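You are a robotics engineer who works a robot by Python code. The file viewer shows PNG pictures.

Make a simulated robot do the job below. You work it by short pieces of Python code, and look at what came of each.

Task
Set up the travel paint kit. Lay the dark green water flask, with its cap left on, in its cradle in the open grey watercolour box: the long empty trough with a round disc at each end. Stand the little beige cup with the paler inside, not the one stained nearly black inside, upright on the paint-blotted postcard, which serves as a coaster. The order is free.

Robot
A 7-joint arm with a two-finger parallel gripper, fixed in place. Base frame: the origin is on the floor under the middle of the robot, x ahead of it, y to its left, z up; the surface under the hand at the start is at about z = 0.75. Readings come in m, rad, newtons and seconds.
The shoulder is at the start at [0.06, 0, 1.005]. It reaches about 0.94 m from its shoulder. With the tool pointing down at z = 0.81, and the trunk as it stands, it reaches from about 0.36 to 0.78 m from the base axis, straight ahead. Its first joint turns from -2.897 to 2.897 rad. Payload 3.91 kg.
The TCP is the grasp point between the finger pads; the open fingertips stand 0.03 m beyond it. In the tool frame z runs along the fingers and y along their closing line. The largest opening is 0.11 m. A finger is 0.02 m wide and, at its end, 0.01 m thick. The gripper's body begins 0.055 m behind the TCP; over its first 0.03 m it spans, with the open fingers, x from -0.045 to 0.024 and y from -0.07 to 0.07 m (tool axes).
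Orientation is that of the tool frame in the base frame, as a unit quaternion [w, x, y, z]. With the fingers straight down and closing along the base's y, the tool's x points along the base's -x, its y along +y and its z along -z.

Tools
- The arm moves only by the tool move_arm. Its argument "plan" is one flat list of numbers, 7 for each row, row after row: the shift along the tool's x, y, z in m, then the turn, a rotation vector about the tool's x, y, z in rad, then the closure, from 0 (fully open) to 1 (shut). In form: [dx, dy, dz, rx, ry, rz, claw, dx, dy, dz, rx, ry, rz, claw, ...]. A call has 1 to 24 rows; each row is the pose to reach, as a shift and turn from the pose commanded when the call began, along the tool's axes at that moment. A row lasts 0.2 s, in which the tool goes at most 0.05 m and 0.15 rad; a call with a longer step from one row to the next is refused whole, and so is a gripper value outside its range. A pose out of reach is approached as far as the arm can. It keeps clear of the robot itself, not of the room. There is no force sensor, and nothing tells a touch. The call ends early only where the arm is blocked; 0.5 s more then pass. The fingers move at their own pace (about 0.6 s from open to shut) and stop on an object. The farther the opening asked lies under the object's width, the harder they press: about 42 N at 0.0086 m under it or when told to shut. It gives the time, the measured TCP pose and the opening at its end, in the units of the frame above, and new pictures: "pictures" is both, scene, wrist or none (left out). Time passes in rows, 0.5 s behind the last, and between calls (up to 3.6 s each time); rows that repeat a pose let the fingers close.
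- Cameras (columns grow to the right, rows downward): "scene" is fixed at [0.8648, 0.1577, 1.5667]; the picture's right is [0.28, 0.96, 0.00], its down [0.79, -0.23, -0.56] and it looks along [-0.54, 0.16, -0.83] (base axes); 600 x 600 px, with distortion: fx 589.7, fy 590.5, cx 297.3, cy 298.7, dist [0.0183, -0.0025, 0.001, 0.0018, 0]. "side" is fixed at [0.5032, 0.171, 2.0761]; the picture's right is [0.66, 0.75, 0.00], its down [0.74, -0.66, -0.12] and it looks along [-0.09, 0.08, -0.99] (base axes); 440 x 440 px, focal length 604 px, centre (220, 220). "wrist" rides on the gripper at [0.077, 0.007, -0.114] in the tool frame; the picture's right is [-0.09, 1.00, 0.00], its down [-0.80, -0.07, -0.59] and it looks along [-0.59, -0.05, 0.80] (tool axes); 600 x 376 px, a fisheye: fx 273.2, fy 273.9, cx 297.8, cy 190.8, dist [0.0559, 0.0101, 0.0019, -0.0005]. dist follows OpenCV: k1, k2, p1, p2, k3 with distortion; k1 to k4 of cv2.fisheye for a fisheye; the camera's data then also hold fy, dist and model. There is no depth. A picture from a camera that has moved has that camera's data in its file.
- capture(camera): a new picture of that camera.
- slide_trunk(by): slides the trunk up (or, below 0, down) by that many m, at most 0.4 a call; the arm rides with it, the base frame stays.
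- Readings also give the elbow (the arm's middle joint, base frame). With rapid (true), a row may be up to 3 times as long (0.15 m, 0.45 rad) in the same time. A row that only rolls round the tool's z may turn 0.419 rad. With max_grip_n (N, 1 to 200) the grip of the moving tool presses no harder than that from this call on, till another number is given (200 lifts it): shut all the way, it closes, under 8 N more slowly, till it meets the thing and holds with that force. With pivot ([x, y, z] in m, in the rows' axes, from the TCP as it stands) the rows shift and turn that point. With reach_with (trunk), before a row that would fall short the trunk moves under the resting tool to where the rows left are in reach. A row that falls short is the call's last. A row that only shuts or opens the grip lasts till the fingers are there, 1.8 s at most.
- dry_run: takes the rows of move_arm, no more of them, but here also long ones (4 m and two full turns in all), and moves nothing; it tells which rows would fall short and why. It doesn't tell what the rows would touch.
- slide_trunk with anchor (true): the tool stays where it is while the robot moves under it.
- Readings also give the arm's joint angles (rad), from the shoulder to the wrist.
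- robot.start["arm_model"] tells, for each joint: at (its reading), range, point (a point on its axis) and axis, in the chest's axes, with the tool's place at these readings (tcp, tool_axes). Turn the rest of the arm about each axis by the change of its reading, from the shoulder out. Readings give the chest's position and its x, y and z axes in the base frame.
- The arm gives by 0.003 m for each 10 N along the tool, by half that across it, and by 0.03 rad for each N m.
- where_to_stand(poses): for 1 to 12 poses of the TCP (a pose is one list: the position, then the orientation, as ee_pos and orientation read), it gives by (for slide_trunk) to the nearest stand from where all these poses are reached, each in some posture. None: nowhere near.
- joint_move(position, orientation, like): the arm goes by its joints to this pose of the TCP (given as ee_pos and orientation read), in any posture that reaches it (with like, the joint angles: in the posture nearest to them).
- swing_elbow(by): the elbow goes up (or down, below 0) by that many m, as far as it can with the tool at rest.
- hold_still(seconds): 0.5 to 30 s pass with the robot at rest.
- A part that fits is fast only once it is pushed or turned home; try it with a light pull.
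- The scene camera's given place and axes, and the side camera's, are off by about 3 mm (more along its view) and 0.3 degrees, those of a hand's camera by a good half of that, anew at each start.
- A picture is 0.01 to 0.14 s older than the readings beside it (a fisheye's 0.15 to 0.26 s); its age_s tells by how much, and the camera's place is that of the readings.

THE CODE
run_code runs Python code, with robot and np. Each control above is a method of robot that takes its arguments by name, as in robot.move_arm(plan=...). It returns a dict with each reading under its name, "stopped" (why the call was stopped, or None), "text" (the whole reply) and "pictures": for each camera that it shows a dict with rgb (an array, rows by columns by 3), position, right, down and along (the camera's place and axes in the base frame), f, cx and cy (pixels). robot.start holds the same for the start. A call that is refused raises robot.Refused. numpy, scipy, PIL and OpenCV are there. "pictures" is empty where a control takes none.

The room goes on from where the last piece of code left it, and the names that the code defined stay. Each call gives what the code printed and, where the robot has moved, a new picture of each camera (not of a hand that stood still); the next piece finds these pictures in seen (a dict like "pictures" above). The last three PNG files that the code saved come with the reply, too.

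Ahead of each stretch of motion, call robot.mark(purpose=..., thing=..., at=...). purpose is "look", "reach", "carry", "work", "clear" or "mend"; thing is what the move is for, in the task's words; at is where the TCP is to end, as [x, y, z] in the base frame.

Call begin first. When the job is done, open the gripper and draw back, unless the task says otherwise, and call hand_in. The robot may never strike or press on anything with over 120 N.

Request:
begin()

```text
The code runs in /workdir/runs/start0.
clock: 0.0
ee_pos: [0.272, 0.4538, 1.0579]
orientation: [-0.001, 0.0, 1.0, 0.0]
width: 0.11
joint angles: [-1.117, 0.332, 0.019, 1.604, -0.005, 1.208, 1.138]
elbow: [0.1282, 0.1447, 1.3503]
trunk travel left (down, up): [-0.45, 0.16]
chest position: [0.001, 0.0005, 1.0053]
chest axes: [[1.0, 0.0, 0.0], [0.0, 1.0, -0.0002], [0.0, 0.0002, 1.0]]
at 0 s; pictures: scene, wrist, side
```

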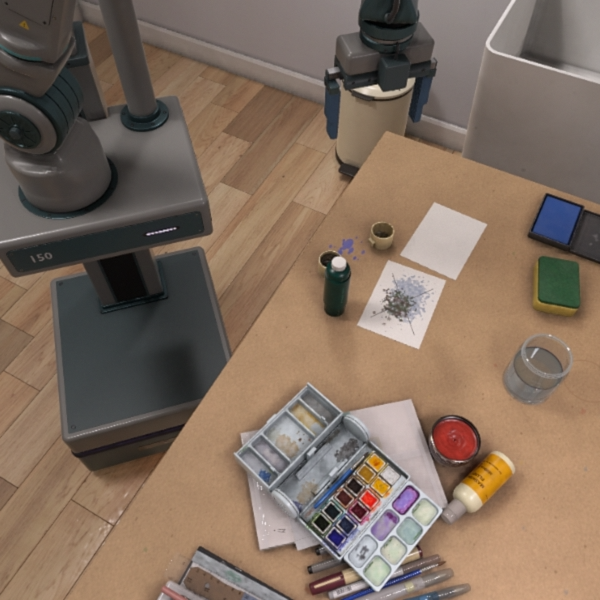

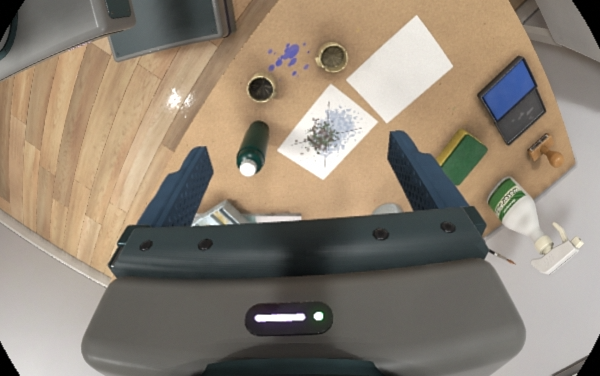

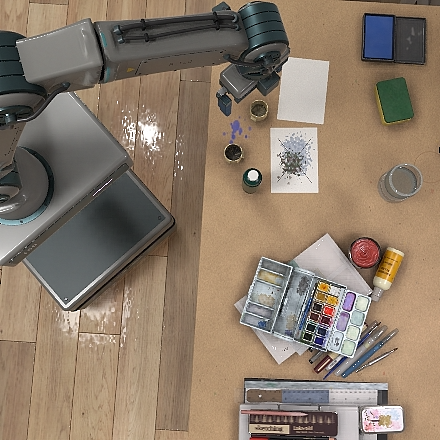

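```python
import numpy as np, cv2
from PIL import Image
S=robot.start
print(S.keys())
for k,v in S['pictures'].items():
    print(k,{a:(b if a!='rgb' else b.shape) for a,b in v.items()})
print(S['arm_model'])
print(S['text'])
def crop(p,x0,y0,x1,y1,s,name,grid=None):
    im=p['rgb'][y0:y1,x0:x1]
    im=cv2.resize(im,None,fx=s,fy=s,interpolation=cv2.INTER_CUBIC)
    im=np.ascontiguousarray(im)
    if grid:
        for x in range((x0//grid+1)*grid,x1,grid):
            X=int((x-x0+0.5)*s); cv2.line(im,(X,0),(X,8),(255,255,0),1); cv2.putText(im,str(x),(X-12,20),cv2.FONT_HERSHEY_SIMPLEX,0.4,(255,255,0),1)
        for y in range((y0//grid+1)*grid,y1,grid):
            Y=int((y-y0+0.5)*s); cv2.line(im,(0,Y),(8,Y),(255,255,0),1); cv2.putText(im,str(y),(10,Y+4),cv2.FONT_HERSHEY_SIMPLEX,0.4,(255,255,0),1)
    Image.fromarray(im).save(name)
P0=S['pictures']
crop(P0['scene'],220,370,460,600,4,'a.png',20)
crop(P0['scene'],300,190,500,360,5,'b.png',20)
crop(P0['side'],220,220,410,380,5,'c.png',20)
```

```text
dict_keys(['stopped', 'text', 'clock', 'ee_pos', 'orientation', 'width', 'joint angles', 'elbow', 'trunk travel left (down, up)', 'chest position', 'chest axes', 'pictures', 'arm_model'])
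scene {'position': array([0.8648, 0.1577, 1.5667]), 'right': array([0.2819, 0.9594, 0.    ]), 'down': array([ 0.7934, -0.2331, -0.5623]), 'along': array([-0.5395,  0.1585, -0.8269]), 'f': 589.7, 'cx': 297.3, 'cy': 298.7, 'fy': 590.5, 'dist': array([ 0.0183, -0.0025,  0.001 ,  0.0018,  0.    ]), 'model': 'radial', 'age_s': 0.093, 'rgb': (600, 600, 3)}
wrist {'position': array([0.1942, 0.4591, 1.1714]), 'right': array([ 0.0902,  0.9959, -0.0022]), 'down': array([ 0.8013, -0.0713,  0.594 ]), 'along': array([ 0.5914, -0.0553, -0.8045]), 'f': 273.2, 'cx': 297.8, 'cy': 190.8, 'fy': 273.9, 'dist': array([ 0.0559,  0.0101,  0.0019, -0.0005]), 'model': 'fisheye', 'age_s': 0.215, 'rgb': (376, 600, 3)}
side {'position': array([0.5032, 0.171 , 2.0761]), 'right': array([0.6632, 0.7484, 0.    ]), 'down': array([ 0.7431, -0.6585, -0.1192]), 'along': array([-0.0892,  0.079 , -0.9929]), 'f': 604.4, 'cx': 220.0, 'cy': 220.0, 'age_s': 0.085, 'rgb': (440, 440, 3)}
{'at': [-1.11753, 0.33126, 0.01955, 1.60343, -0.00559, 1.20707, 1.13813], 'range': [[-2.86234, 2.86234], [-1.46608, 2.05949], [-2.56563, 2.56563], [0.03491, 2.56563], [-2.86234, 2.86234], [-2.00713, 2.00713], [-3.00197, 3.00197]], 'point': [[0.06, -0.0002, -0.1599], [0.06, -0.0002, 0.0001], [0.0762, 0.0331, 0.1079], [0.1291, 0.1433, 0.3471], [0.1788, 0.2504, 0.3426], [0.272, 0.4524, 0.258], [0.2719, 0.4524, 0.188]], 'axis': [[0.0, 0.0002, -1.0], [-0.899, 0.4379, 0.0001], [0.1424, 0.2922, 0.9457], [-0.9069, 0.4212, 0.0064], [0.3916, 0.8486, -0.3557], [-0.9078, 0.4195, 0.0013], [-0.0011, 0.0006, -1.0]], 'slides': [False, False, False, False, False, False, False], 'tcp': [0.2718, 0.4525, 0.053], 'tool_axes': [[-1.0, 0.0002, 0.0011], [0.0002, 1.0, 0.0006], [-0.0011, 0.0006, -1.0]]}
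clock: 0.0
ee_pos: [0.272, 0.4538, 1.0579]
orientation: [-0.001, 0.0, 1.0, 0.0]
width: 0.11
joint angles: [-1.117, 0.332, 0.019, 1.604, -0.005, 1.208, 1.138]
elbow: [0.1282, 0.1447, 1.3503]
trunk travel left (down, up): [-0.45, 0.16]
chest position: [0.001, 0.0005, 1.0053]
chest axes: [[1.0, 0.0, 0.0], [0.0, 1.0, -0.0002], [0.0, 0.0002, 1.0]]
at 0 s; pictures: a.png, b.png, c.png
```

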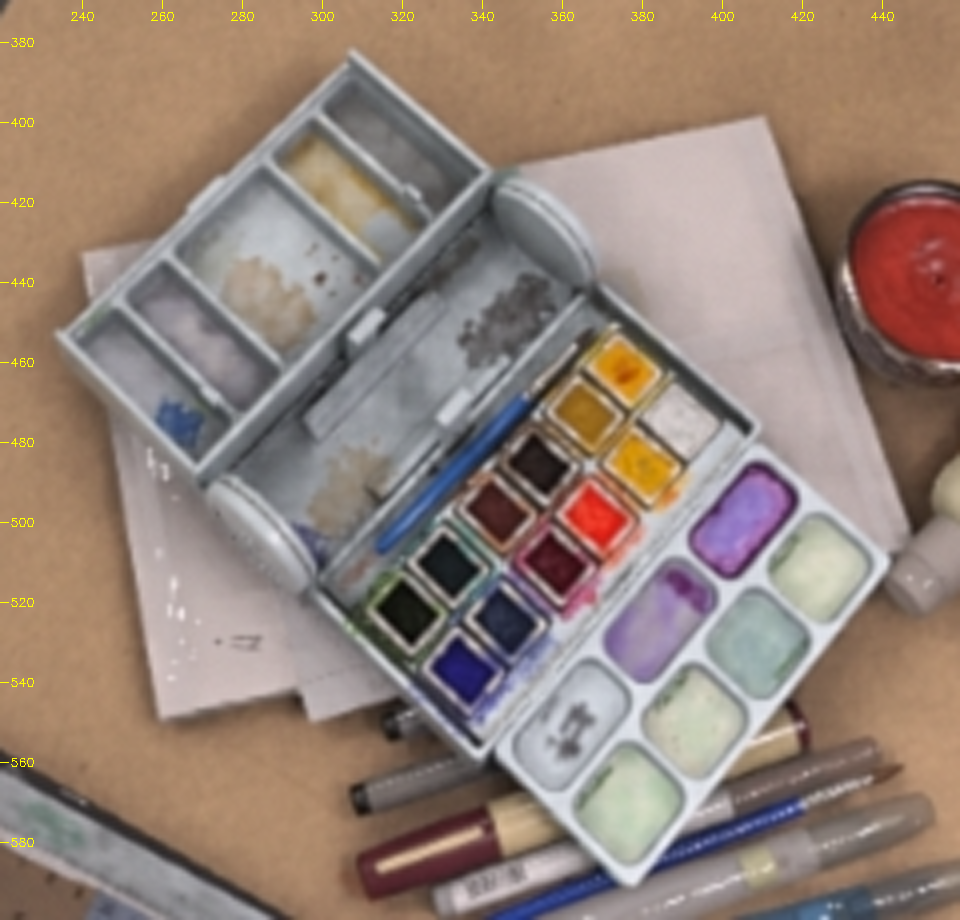

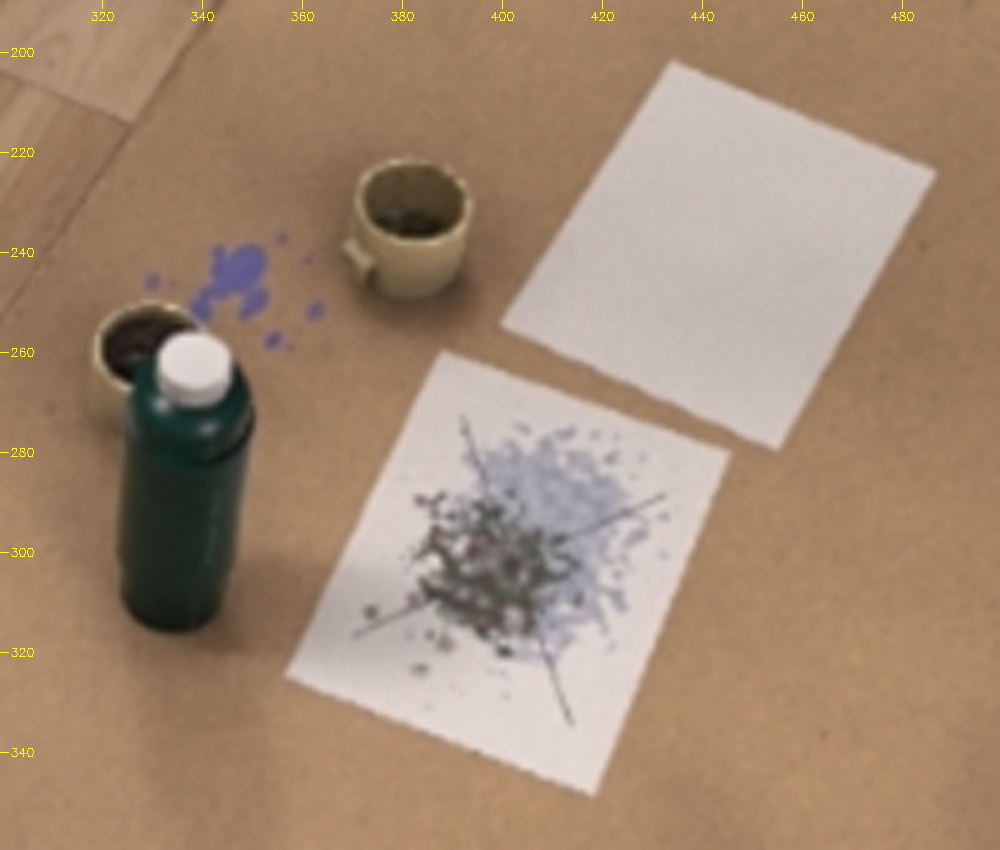

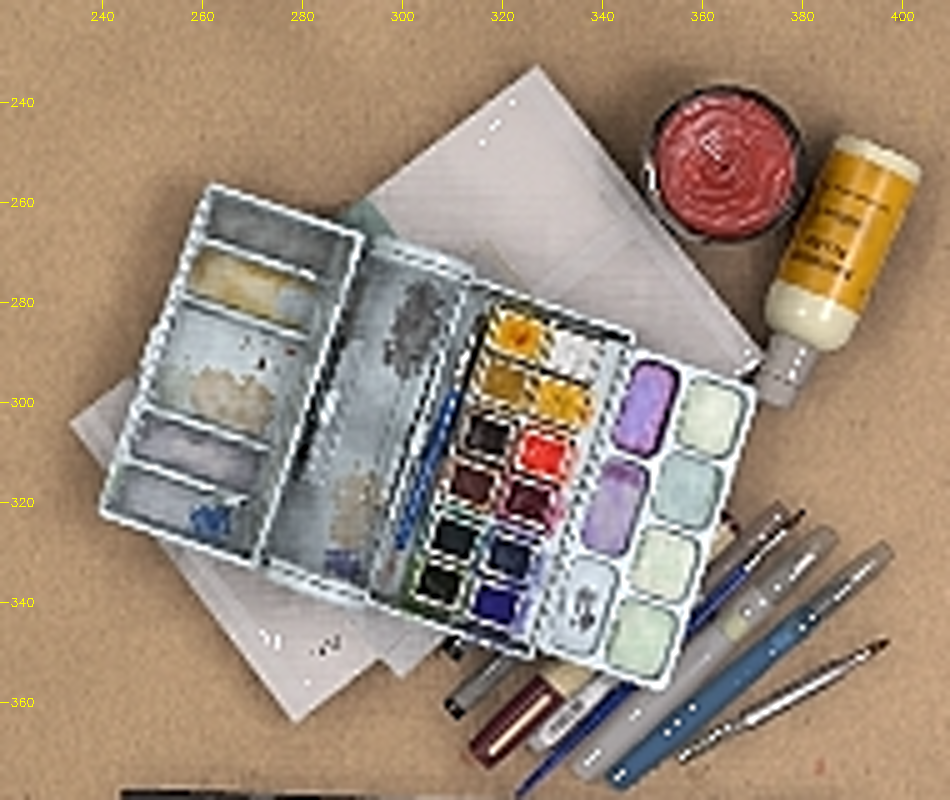

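```python
from scipy.spatial.transform import Rotation as Rot
from scipy.optimize import least_squares
def Rm(p): return np.array([p['right'],p['down'],p['along']])
def Kmat(p): return np.array([[p['f'],0,p['cx']],[0,p.get('fy',p['f']),p['cy']],[0,0,1.]])
def proj(p,X):
    X=np.atleast_2d(np.array(X,float)); c=(X-p['position'])@Rm(p).T
    m=p.get('model')
    if m=='fisheye':
        r=np.hypot(c[:,0],c[:,1]); th=np.arctan2(r,c[:,2]); k=p['dist']
        td=th*(1+k[0]*th**2+k[1]*th**4+k[2]*th**6+k[3]*th**8)
        return np.stack([p['f']*td*c[:,0]/r+p['cx'],p['fy']*td*c[:,1]/r+p['cy']],1)
    d=np.array(p.get('dist',np.zeros(5)),float)
    uv,_=cv2.projectPoints(c.reshape(-1,1,3),np.zeros(3),np.zeros(3),Kmat(p),d)
    return uv.reshape(-1,2)
def ray(p,uv):
    uv=np.array(uv,float).reshape(-1,1,2); m=p.get('model')
    if m=='fisheye':
        x=(uv[0,0,0]-p['cx'])/p['f']; y=(uv[0,0,1]-p['cy'])/p['fy']; td=np.hypot(x,y); th=td; k=p['dist']
        for i in range(50): th=td/(1+k[0]*th**2+k[1]*th**4+k[2]*th**6+k[3]*th**8)
        d=np.array([np.sin(th)*x/td,np.sin(th)*y/td,np.cos(th)])
    else:
        n=cv2.undistortPoints(uv,Kmat(p),np.array(p.get('dist',np.zeros(5)),float)).reshape(2)
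        d=np.array([n[0],n[1],1.])
    d=np.linalg.solve(Rm(p),d); return d/np.linalg.norm(d)
def onz(p,uv,z):
    d=ray(p,uv); return p['position']+d*(z-p['position'][2])/d[2]
def tri(obs):
    A=np.zeros((3,3));b=np.zeros(3)
    for p,uv in obs:
        d=ray(p,uv);M=np.eye(3)-np.outer(d,d);A+=M;b+=M@p['position']
    X=np.linalg.solve(A,b)
    return X,[np.round(proj(p,X)[0]-uv,1) for p,uv in obs]
np.set_printoptions(precision=4,suppress=True,linewidth=150)
crop(P0['side'],210,90,330,210,8,'a.png',10)
crop(P0['wrist'],220,20,390,190,6,'b.png',10)
crop(P0['scene'],305,210,405,325,9,'c.png',10)
```

```text
at 0 s; pictures: a.png, b.png, c.png
```

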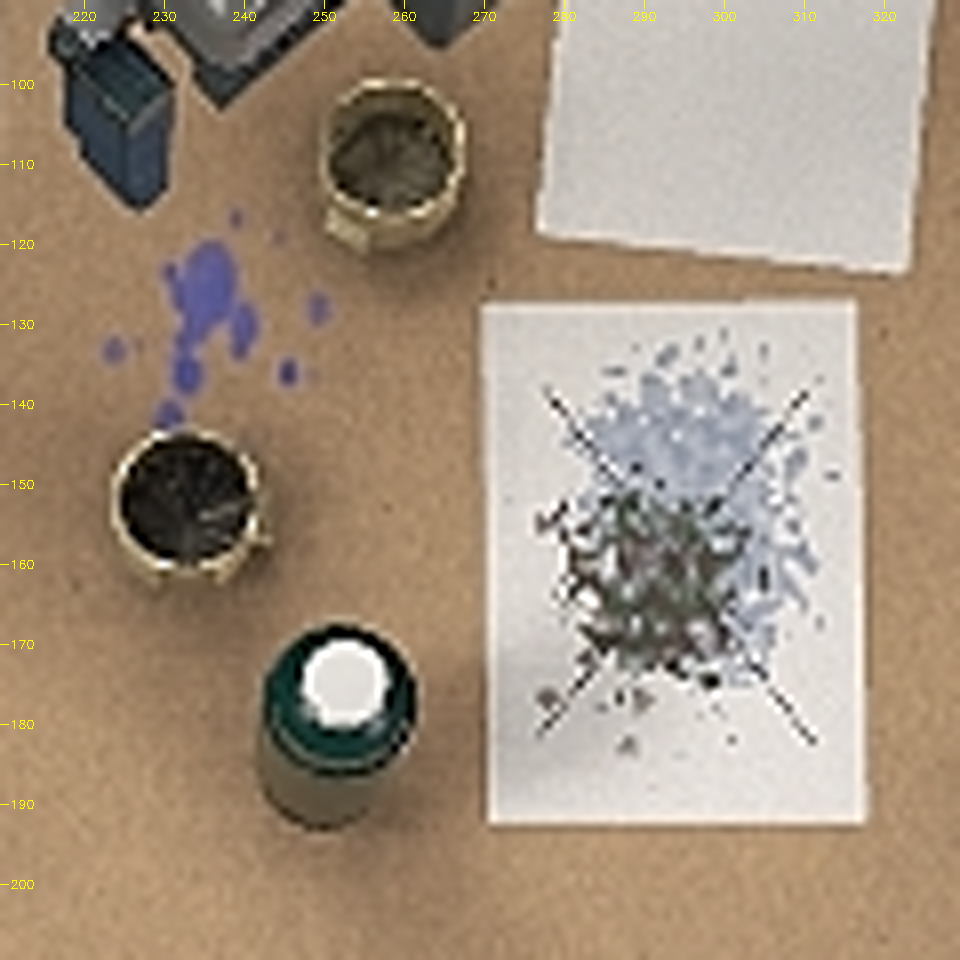

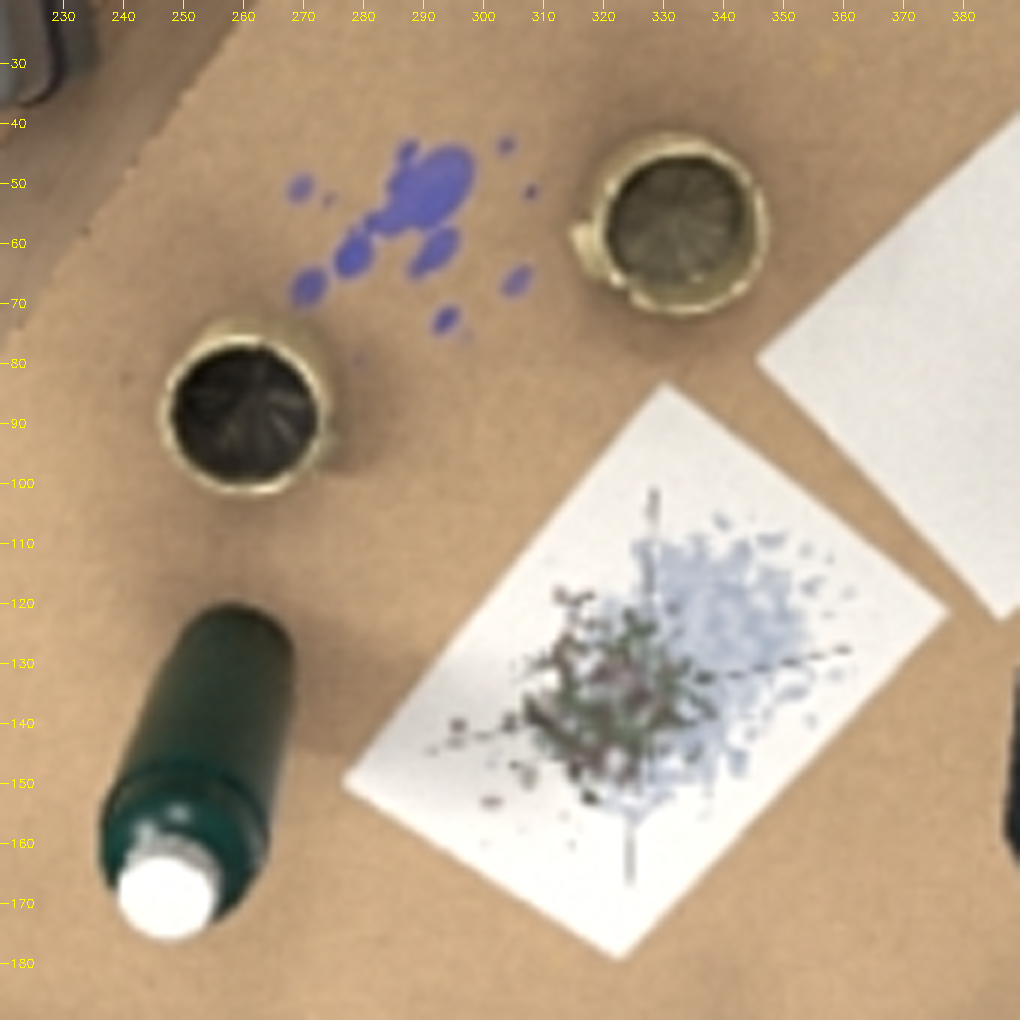

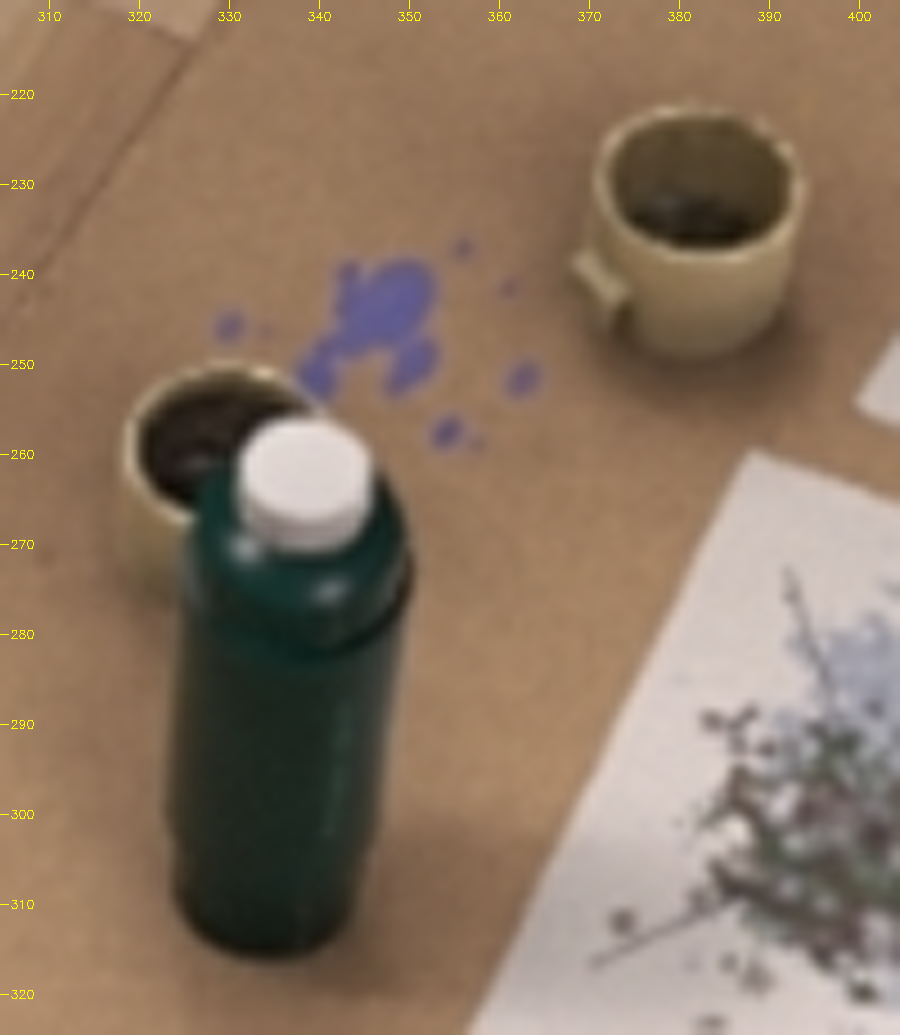

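```python
def c2p(x0,y0,s,X,Y): return np.array([x0+X/s-0.5,y0+Y/s-0.5])
sc,sd,wr=P0['scene'],P0['side'],P0['wrist']
pc_sc=[c2p(300,190,5,*a) for a in [(442,350),(731,453),(595,796),(285,675)]]
pc_sd=[c2p(210,90,8,*a) for a in [(481,305),(857,299),(868,824),(488,825)]]
pc_wr=[c2p(220,20,6,*a) for a in [(665,380),(951,611),(620,961),(341,782)]]
for a,b,c in zip(pc_sc,pc_sd,pc_wr):
    print(tri([(sc,a),(sd,b),(wr,c)]), tri([(sc,a),(wr,c)])[0],tri([(sc,a),(sd,b)])[0])
    print('   ',onz(sc,a,.75),onz(sd,b,.75),onz(wr,c,.75))
for n,a,b,c in [('cap',(305,465),(345,680),(167,898)),('cup',(699,180),(394,147),(682,233)),('dcup',(228,440),(186,500),(245,415)),('dot',(447,432),(288,373),(446,320))]:
    a=c2p(305,210,9,*a);b=c2p(210,90,8,*b);c=c2p(220,20,6,*c)
    print(n,tri([(sc,a),(sd,b),(wr,c)]),tri([(sc,a),(wr,c)])[0],tri([(sc,a),(sd,b)])[0])
crop(sc,255,400,385,530,8,'a.png',10)
crop(sd,255,255,335,355,10,'b.png',10)
```

```text
(array([0.301 , 0.495 , 0.7538]), [array([ 3.8, -0.3]), array([-1.3,  0.6]), array([-2.2, -0.5])]) [0.3004 0.4936 0.7534] [0.3008 0.4932 0.7544]
    [0.2971 0.4899 0.75  ] [0.3014 0.4991 0.75  ] [0.303  0.4987 0.75  ]
(array([0.3696, 0.5734, 0.7542]), [array([ 4.1, -0.7]), array([-1.9,  1. ]), array([-1.2, -0.5])]) [0.3691 0.571  0.7542] [0.3686 0.5733 0.7515]
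    [0.3665 0.5682 0.75  ] [0.3703 0.5795 0.75  ] [0.3724 0.5767 0.75  ]
(array([0.4804, 0.4764, 0.7522]), [array([4.1, 0. ]), array([-1.8,  0.3]), array([-1.3, -0.2])]) [0.4792 0.4748 0.7521] [0.481  0.4743 0.7551]
    [0.4775 0.4711 0.75  ] [0.4824 0.4804 0.75  ] [0.4825 0.479  0.75  ]
(array([0.411 , 0.3979, 0.7518]), [array([4.1, 0.3]), array([-1.5,  0.3]), array([-1.9, -0.2])]) [0.4101 0.3966 0.7513] [0.412  0.3953 0.7566]
    [0.4077 0.3923 0.75  ] [0.4126 0.4012 0.75  ] [0.4127 0.4009 0.75  ]
cap (array([0.3693, 0.3739, 0.8767]), [array([ 4.8, -0. ]), array([-1.3,  0.8]), array([-3. , -0.8])]) [0.3692 0.3723 0.876 ] [0.3691 0.3718 0.8782]
cup (array([0.2576, 0.4979, 0.7852]), [array([ 4.3, -0.7]), array([-1.6,  1.3]), array([-2.2, -1. ])]) [0.2575 0.4958 0.7845] [0.256  0.4971 0.7829]
dcup (array([0.2925, 0.391 , 0.7825]), [array([4.5, 0.2]), array([-1.4,  0.6]), array([-3. , -0.7])]) [0.2919 0.3895 0.7815] [0.2931 0.3881 0.7862]
dot (array([0.2804, 0.4408, 0.7538]), [array([ 4.2, -0.3]), array([-1.3,  1. ]), array([-2.4, -0.9])]) [0.2802 0.4391 0.7529] [0.2795 0.4392 0.7536]
at 0 s; pictures: a.png, b.png
```

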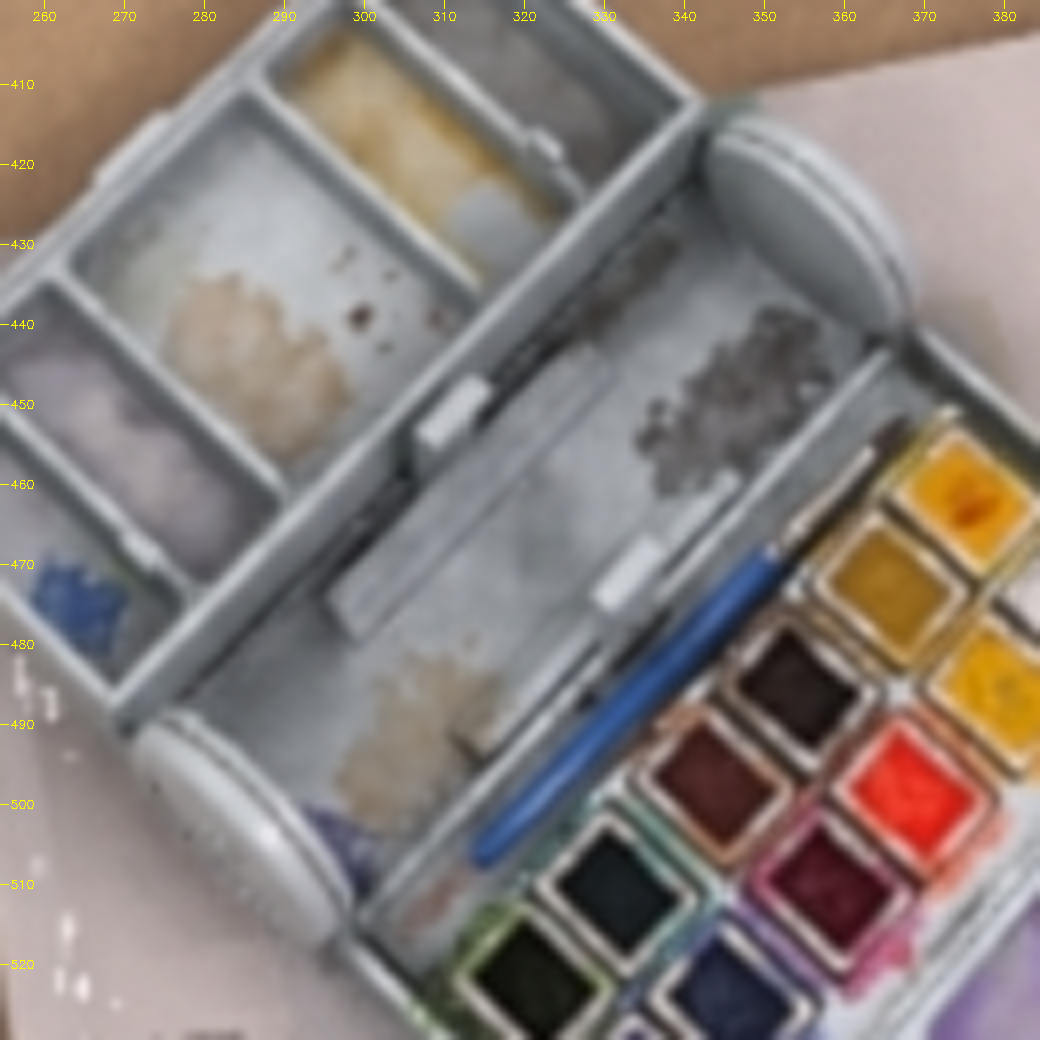

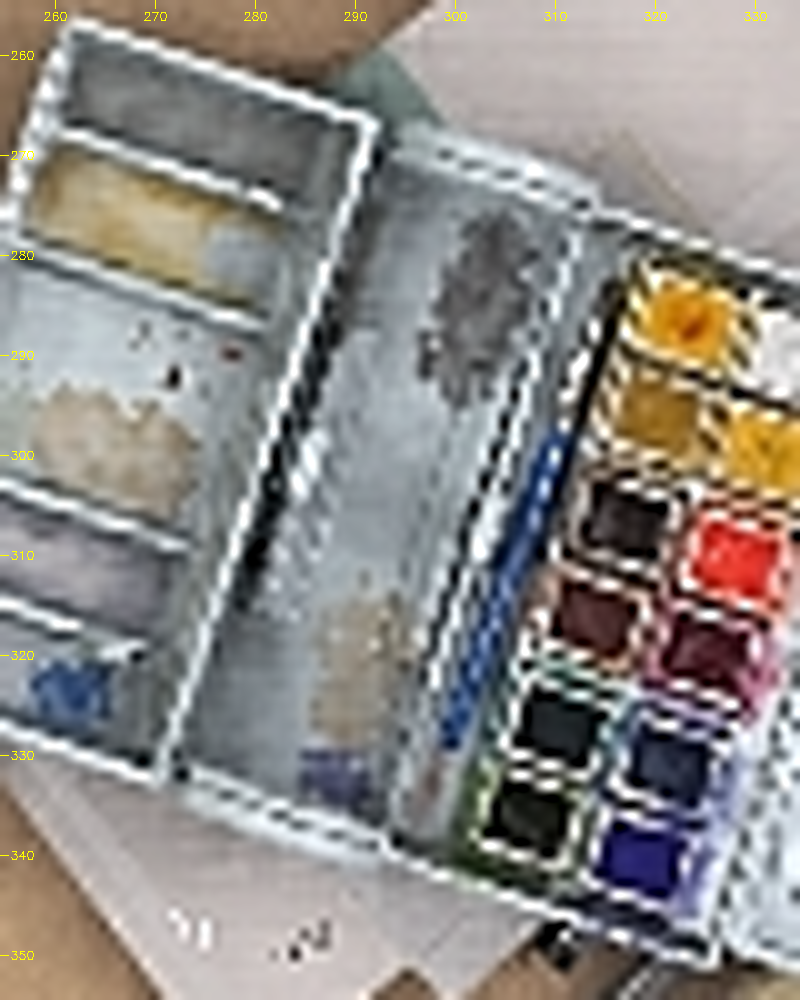

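```python
def pose(r):
    q=r['orientation']; return np.array(r['ee_pos']),Rot.from_quat([q[1],q[2],q[3],q[0]]).as_matrix()
p0,R0=pose(S)
def overlay(p,x0,y0,x1,y1,s,name,pts=[],lines=[],grid=10,gain=1.0):
    im=p['rgb'][y0:y1,x0:x1].astype(np.float32)
    if gain!=1: im=255*(im/255)**(1/gain)
    im=np.ascontiguousarray(np.clip(cv2.resize(im,None,fx=s,fy=s,interpolation=cv2.INTER_CUBIC),0,255).astype(np.uint8))
    f=lambda X:((proj(p,X)-[x0,y0]+0.5)*s)
    for L in lines:
        uv=f(L); cv2.polylines(im,[np.round(uv*16).astype(np.int32)],False,(255,0,255),1,cv2.LINE_AA,4)
    for X in pts:
        u=f(X)[0]; cv2.circle(im,(int(u[0]),int(u[1])),3,(255,0,0),-1)
    if grid:
        for x in range((x0//grid+1)*grid,x1,grid):
            X=int((x-x0+0.5)*s); cv2.line(im,(X,0),(X,8),(255,255,0),1); cv2.putText(im,str(x),(X-12,20),cv2.FONT_HERSHEY_SIMPLEX,0.4,(255,255,0),1)
        for y in range((y0//grid+1)*grid,y1,grid):
            Y=int((y-y0+0.5)*s); cv2.line(im,(0,Y),(8,Y),(255,255,0),1); cv2.putText(im,str(y),(10,Y+4),cv2.FONT_HERSHEY_SIMPLEX,0.4,(255,255,0),1)
    Image.fromarray(im).save(name)
def fingers(p,R,w):
    L=[]
    for sg in (-1,1):
        L.append(np.array([p+R@np.array([x,sg*(w/2+y),0.03]) for x,y in [(-.01,0),(.01,0),(.01,.01),(-.01,.01),(-.01,0)]]))
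        for x in (-.01,.01):
            L.append(np.array([p+R@np.array([x,sg*(w/2),z]) for z in (0.03,0,-0.03)]))
    return L
F=fingers(p0,R0,0.11)
overlay(sc,310,20,450,150,7,'a.png',lines=F,gain=1.5)
overlay(sd,205,30,295,130,10,'b.png',lines=F,gain=1.5)
overlay(wr,110,100,510,260,3,'c.png',lines=F,gain=1.5,grid=20)
```

```text
at 0 s; pictures: a.png, b.png, c.png
```

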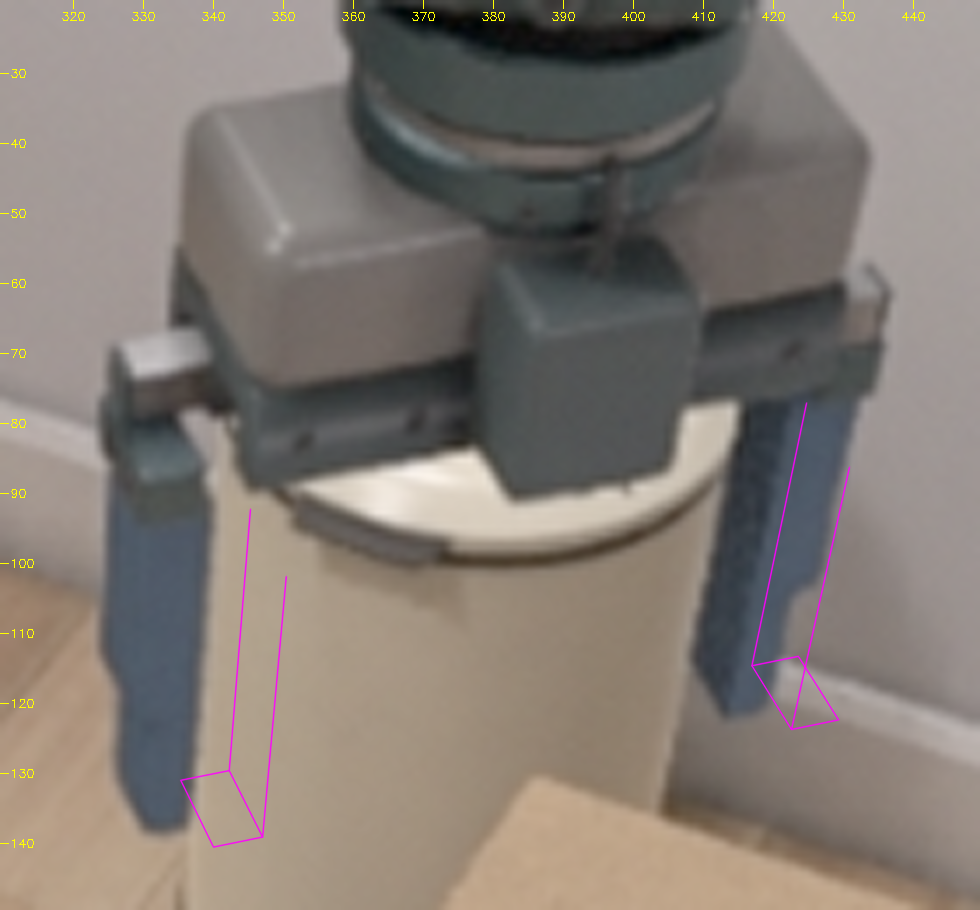

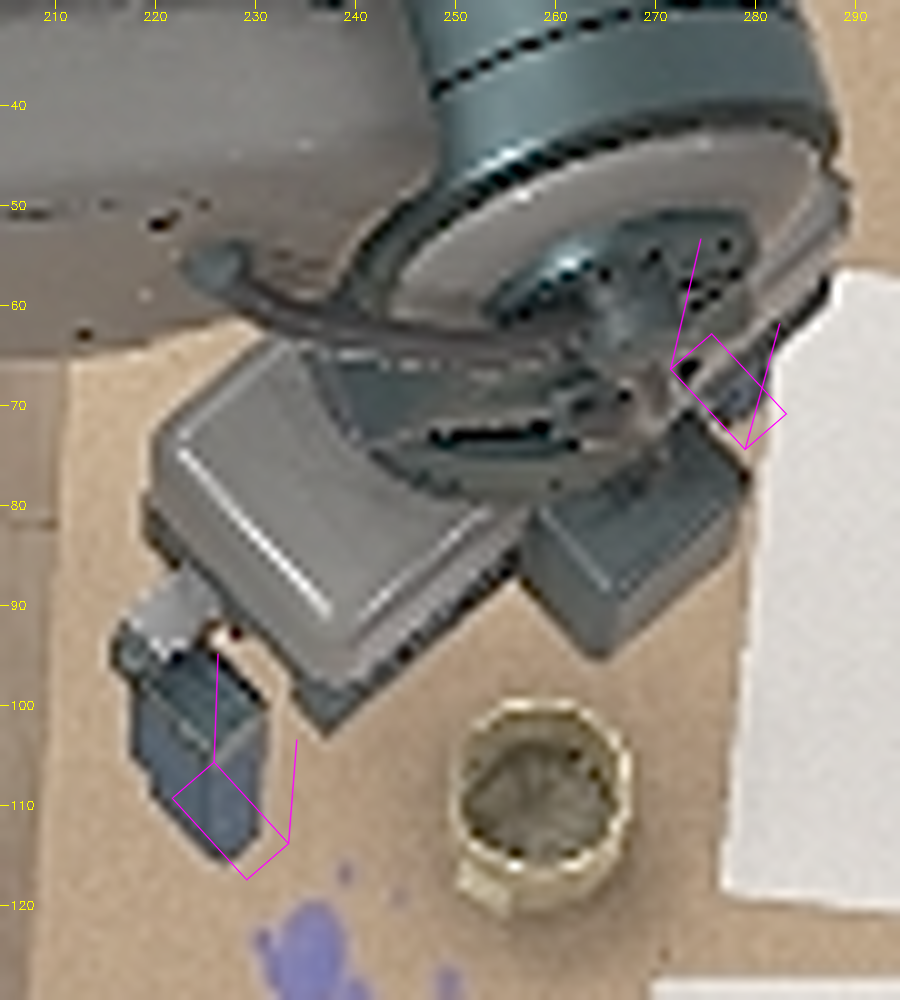

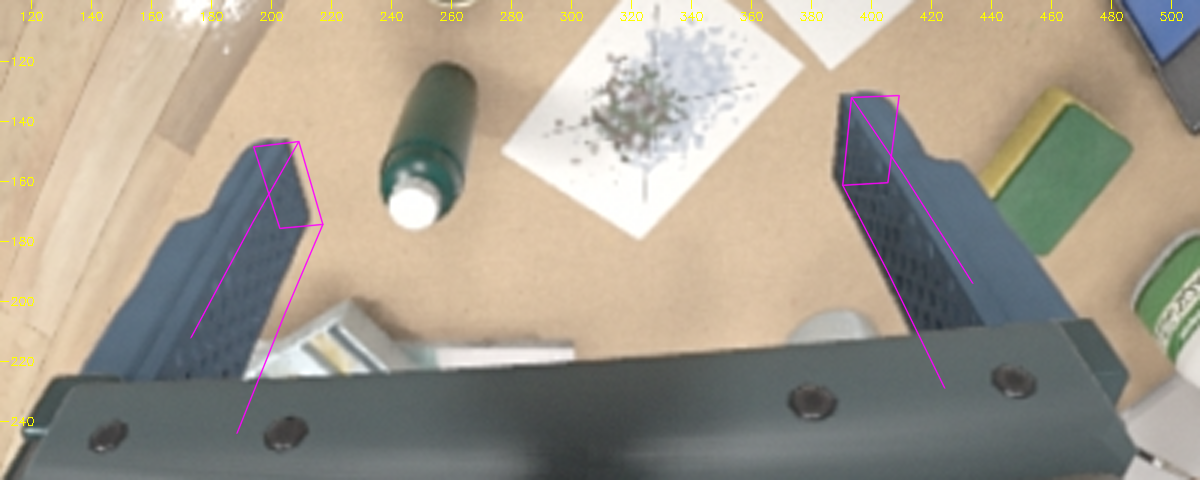

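```python
def adj(p,d):
    q=dict(p); R=Rot.from_rotvec(d[3:]).as_matrix()
    q['position']=p['position']+d[:3]
    M=Rm(p); U,_,Vt=np.linalg.svd(M); M=U@Vt
    q['right'],q['down'],q['along']=[R@m for m in M]
    return q
OBS={}
def add(n,**k):
    OBS.setdefault(n,{}).update({a:np.array(b,float) for a,b in k.items()})
for i in range(4): add('pc%d'%i,sc=pc_sc[i],sd=pc_sd[i],wr=pc_wr[i])
for n,a,b,c in [('cap',(305,465),(345,680),(167,898)),('cup',(699,180),(394,147),(682,233)),('dcup',(228,440),(186,500),(245,415)),('t_dot',(447,432),(288,373),(446,320)),('t_dot2',(523,380),(319,308),(516,282)),('t_dot3',(230,327),(114,350),(301,187)),('t_dot4',(464,247),(237,217),(506,145))]:
    add(n,sc=c2p(305,210,9,*a),sd=c2p(210,90,8,*b),wr=c2p(220,20,6,*c))
add('t_wh0',sc=c2p(300,190,5,499,325),sd=c2p(210,90,8,536,233),wr=c2p(220,20,6,755,359))
add('t_wh1',sc=c2p(300,190,5,779,452),sd=c2p(210,90,8,911,275),wr=c2p(220,20,6,999,623))
for n,a,b in [('lidHf',(697,103),(373,122)),('lidHn',(115,706),(163,780)),('wallf',(890,350),(578,222)),('walln',(362,915),(392,830)),('tab1',(453,412),(308,465)),('tab2',(630,575),(488,535)),('liddot',(360,318),(174,377)),('orange',(968,510),(690,327)),('red',(912,795),(737,557)),('brush',(487,853),(452,738)),('blk',(797,690),(625,520)),('grn',(530,990),(528,817))]:
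    add(n,sc=c2p(255,400,8,*a),sd=c2p(255,255,10,*b))
for n,a,b in [('lidOf',(352,55),(212,187)),('lidOn',(58,338),(103,512)),('pap0',(765,118),(538,66)),('pap1',(162,718),(297,722)),('pap2',(83,253),(70,422)),('trayf',(889,562),(757,385)),('trayn',(632,887),(662,690))]:
    add(n,sc=c2p(220,370,4,*a),sd=c2p(220,220,5,*b))
ptrue=np.array([0.2722,0.4528,1.058])
KN=[('sc',[-.009,-.064,.03],c2p(310,20,7,145,832)),('sc',[.009,-.064,.03],c2p(310,20,7,116,772)),('sc',[-.009,.055,.03],c2p(310,20,7,725,718)),('sc',[.009,.055,.03],c2p(310,20,7,692,660)),
    ('sd',[-.009,-.064,.03],c2p(205,30,10,222,863)),('sd',[-.009,-.055,.03],c2p(205,30,10,261,830)),
    ('wr',[.01,-.055,.03],c2p(110,100,3,291,139)),('wr',[-.01,-.055,.03],c2p(110,100,3,311,220)),('wr',[.01,.055,.03],c2p(110,100,3,840,94)),('wr',[-.01,.055,.03],c2p(110,100,3,832,177))]
KN=[(c,ptrue+R0@np.array(x),uv) for c,x,uv in KN]
CAM={'sc':sc,'sd':sd,'wr':wr}
SIG={'sc':(0.004,0.006),'sd':(0.004,0.006),'wr':(0.002,0.003)}
def BA(verbose=True):
    cn=list(CAM); names=list(OBS)
    X0=np.array([tri([(CAM[c],uv) for c,uv in OBS[n].items()])[0] for n in names])
    def unpack(v):
        C={c:adj(CAM[c],v[6*i:6*i+6]) for i,c in enumerate(cn)}
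        return C,v[6*len(cn)+1:].reshape(-1,3),v[6*len(cn)]
    def res(v):
        C,X,zt=unpack(v); r=[]
        for i,c in enumerate(cn):
            r+=list(v[6*i:6*i+3]/SIG[c][0])+list(v[6*i+3:6*i+6]/SIG[c][1])
            idx=[j for j,n in enumerate(names) if c in OBS[n]]
            r+=list(((proj(C[c],X[idx])-np.array([OBS[names[j]][c] for j in idx]))/0.4).ravel())
        for c,x,uv in KN: r+=list((proj(C[c],x)[0]-uv)/1.0)
        for j,n in enumerate(names):
            if n.startswith('t_') or n.startswith('pc'): r.append((X[j,2]-zt)/0.0005)
        r.append((zt-0.75)/0.005)
        return np.array(r)
    v0=np.r_[np.zeros(6*len(cn)),0.75,X0.ravel()]
    o=least_squares(res,v0,x_scale=0.001,loss='soft_l1')
    C,X,zt=unpack(o.x)
    if verbose:
        print('zt',zt,'cost',o.cost)
        for i,c in enumerate(cn): print(c,o.x[6*i:6*i+6])
        for j,n in enumerate(names): print(n,X[j],{c:np.round(proj(C[c],X[j])[0]-uv,1).tolist() for c,uv in OBS[n].items()})
        for c,x,uv in KN: print(c,proj(C[c],x)[0]-uv)
    return C,dict(zip(names,X)),zt,{c:o.x[6*i:6*i+6] for i,c in enumerate(cn)}
C,PT,zt,DD=BA()
```

```text
zt 0.7499264381087932 cost 14.307377237513037
sc [ 0.002   0.0064  0.0007  0.0022 -0.004  -0.0055]
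sd [ 0.0011  0.0027 -0.0066 -0.0008 -0.0008 -0.0013]
wr [ 0.0003  0.0005  0.0016  0.0032 -0.001   0.    ]
pc0 [0.3045 0.5006 0.7498] {'sc': [-0.2, -0.0], 'sd': [0.3, -0.5], 'wr': [-0.1, 0.2]}
pc1 [0.374  0.5791 0.7499] {'sc': [0.0, -0.1], 'sd': [0.1, 0.1], 'wr': [-0.1, -0.0]}
pc2 [0.4847 0.481  0.75  ] {'sc': [-0.2, 0.1], 'sd': [0.1, -0.3], 'wr': [0.0, 0.1]}
pc3 [0.4147 0.4026 0.7499] {'sc': [-0.1, 0.1], 'sd': [-0.0, -0.5], 'wr': [0.0, 0.2]}
cap [0.373  0.3781 0.8754] {'sc': [0.1, -0.0], 'sd': [0.1, 0.1], 'wr': [-0.1, -0.1]}
cup [0.261  0.5034 0.7804] {'sc': [0.1, -0.1], 'sd': [-0.1, 0.2], 'wr': [0.0, -0.0]}
dcup [0.2958 0.3958 0.78  ] {'sc': [0.3, 0.2], 'sd': [-0.1, -0.4], 'wr': [-0.3, 0.0]}
t_dot [0.2838 0.4459 0.75  ] {'sc': [0.0, 0.0], 'sd': [0.1, 0.1], 'wr': [-0.0, -0.1]}
t_dot2 [0.2757 0.4645 0.7499] {'sc': [-0.0, -0.0], 'sd': [-0.0, 0.2], 'wr': [0.1, -0.0]}
t_dot3 [0.2465 0.4137 0.7499] {'sc': [0.0, -0.1], 'sd': [-0.1, 0.1], 'wr': [0.1, 0.0]}
t_dot4 [0.2409 0.4649 0.75  ] {'sc': [0.0, 0.1], 'sd': [-0.0, 0.1], 'wr': [0.1, -0.1]}
t_wh0 [0.3    0.5244 0.7499] {'sc': [0.1, -0.0], 'sd': [-0.1, 0.1], 'wr': [0.1, -0.0]}
t_wh1 [0.3785 0.5945 0.7499] {'sc': [-0.1, 0.1], 'sd': [-0.2, 0.2], 'wr': [0.5, 0.1]}
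lidHf [0.5656 0.3224 0.7867] {'sc': [0.0, -0.0], 'sd': [-0.0, 0.0]}
lidHn [0.6378 0.1965 0.7866] {'sc': [0.1, -0.0], 'sd': [-0.2, 0.1]}
wallf [0.6116 0.3433 0.7681] {'sc': [-0.1, 0.0], 'sd': [0.1, -0.0]}
walln [0.6786 0.2263 0.7769] {'sc': [-0.0, 0.0], 'sd': [0.0, -0.0]}
tab1 [0.6091 0.2633 0.7942] {'sc': [-0.0, 0.0], 'sd': [0.0, -0.0]}
tab2 [0.6446 0.2821 0.7979] {'sc': [-0.2, 0.0], 'sd': [0.4, -0.2]}
liddot [0.5786 0.2564 0.7653] {'sc': [-0.0, 0.0], 'sd': [0.0, -0.0]}
orange [0.6434 0.3451 0.7731] {'sc': [0.0, -0.0], 'sd': [-0.0, 0.0]}
red [0.6854 0.3192 0.7738] {'sc': [0.1, -0.0], 'sd': [-0.2, 0.1]}
brush [0.6737 0.2492 0.7712] {'sc': [-0.1, 0.0], 'sd': [0.1, -0.1]}
blk [0.664  0.3068 0.7739] {'sc': [0.1, -0.0], 'sd': [-0.1, 0.1]}
grn [0.6963 0.2495 0.772 ] {'sc': [0.1, -0.0], 'sd': [-0.1, 0.1]}
lidOf [0.5083 0.2896 0.7856] {'sc': [-0.1, 0.0], 'sd': [0.2, -0.1]}
lidOn [0.5791 0.1631 0.7823] {'sc': [0.1, -0.0], 'sd': [-0.2, 0.2]}
pap0 [0.5636 0.4334 0.7578] {'sc': [-0.0, 0.0], 'sd': [0.0, -0.0]}
pap1 [0.701  0.1663 0.758 ] {'sc': [-0.0, 0.0], 'sd': [0.0, -0.0]}
pap2 [0.5427 0.1785 0.7585] {'sc': [-0.1, 0.0], 'sd': [0.1, -0.1]}
trayf [0.725  0.407  0.7698] {'sc': [0.2, -0.0], 'sd': [-0.4, 0.1]}
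trayn [0.7908 0.2905 0.7742] {'sc': [-0.1, 0.0], 'sd': [0.2, -0.1]}
sc [ 0.7104 -0.0763]
sc [ 0.6822 -0.0938]
sc [-0.3407 -0.5267]
sc [-0.6552 -0.4415]
sd [0.4307 0.0634]
sd [0.3208 0.0837]
wr [-0.1376 -0.3404]
wr [1.279  0.0957]
wr [-0.3738 -0.4342]
wr [-0.3387  1.0671]
at 0 s; pictures: none, as the robot has not moved
```

```python
def circ(c,r,ax=(0,0,1),n=48):
    ax=np.array(ax,float);ax/=np.linalg.norm(ax)
    a=np.cross(ax,[1,0,0]) if abs(ax[0])<0.9 else np.cross(ax,[0,1,0]); a/=np.linalg.norm(a); b=np.cross(ax,a)
    t=np.linspace(0,2*np.pi,n+1); return np.array(c)+r*(np.outer(np.cos(t),a)+np.outer(np.sin(t),b))
fx,fy=0.373,0.3781
prof=[(0.0,0.017),(0.02,0.0185),(0.09,0.0185),(0.10,0.0185),(0.113,0.009),(0.1254,0.009)]
L=[circ([fx,fy,0.75+h],r) for h,r in prof]
cupc=np.array([0.261,0.5034])
L+=[circ([*cupc,0.7804],0.0195),circ([*cupc,0.75],0.017)]
overlay(C['sc'],305,210,405,325,9,'a.png',lines=L,gain=1.8)
overlay(C['wr'],220,20,390,190,6,'b.png',lines=L,gain=1.8)
overlay(C['sd'],210,90,330,210,8,'c.png',lines=L,gain=1.8)
```

```text
at 0 s; pictures: a.png, b.png, c.png
```

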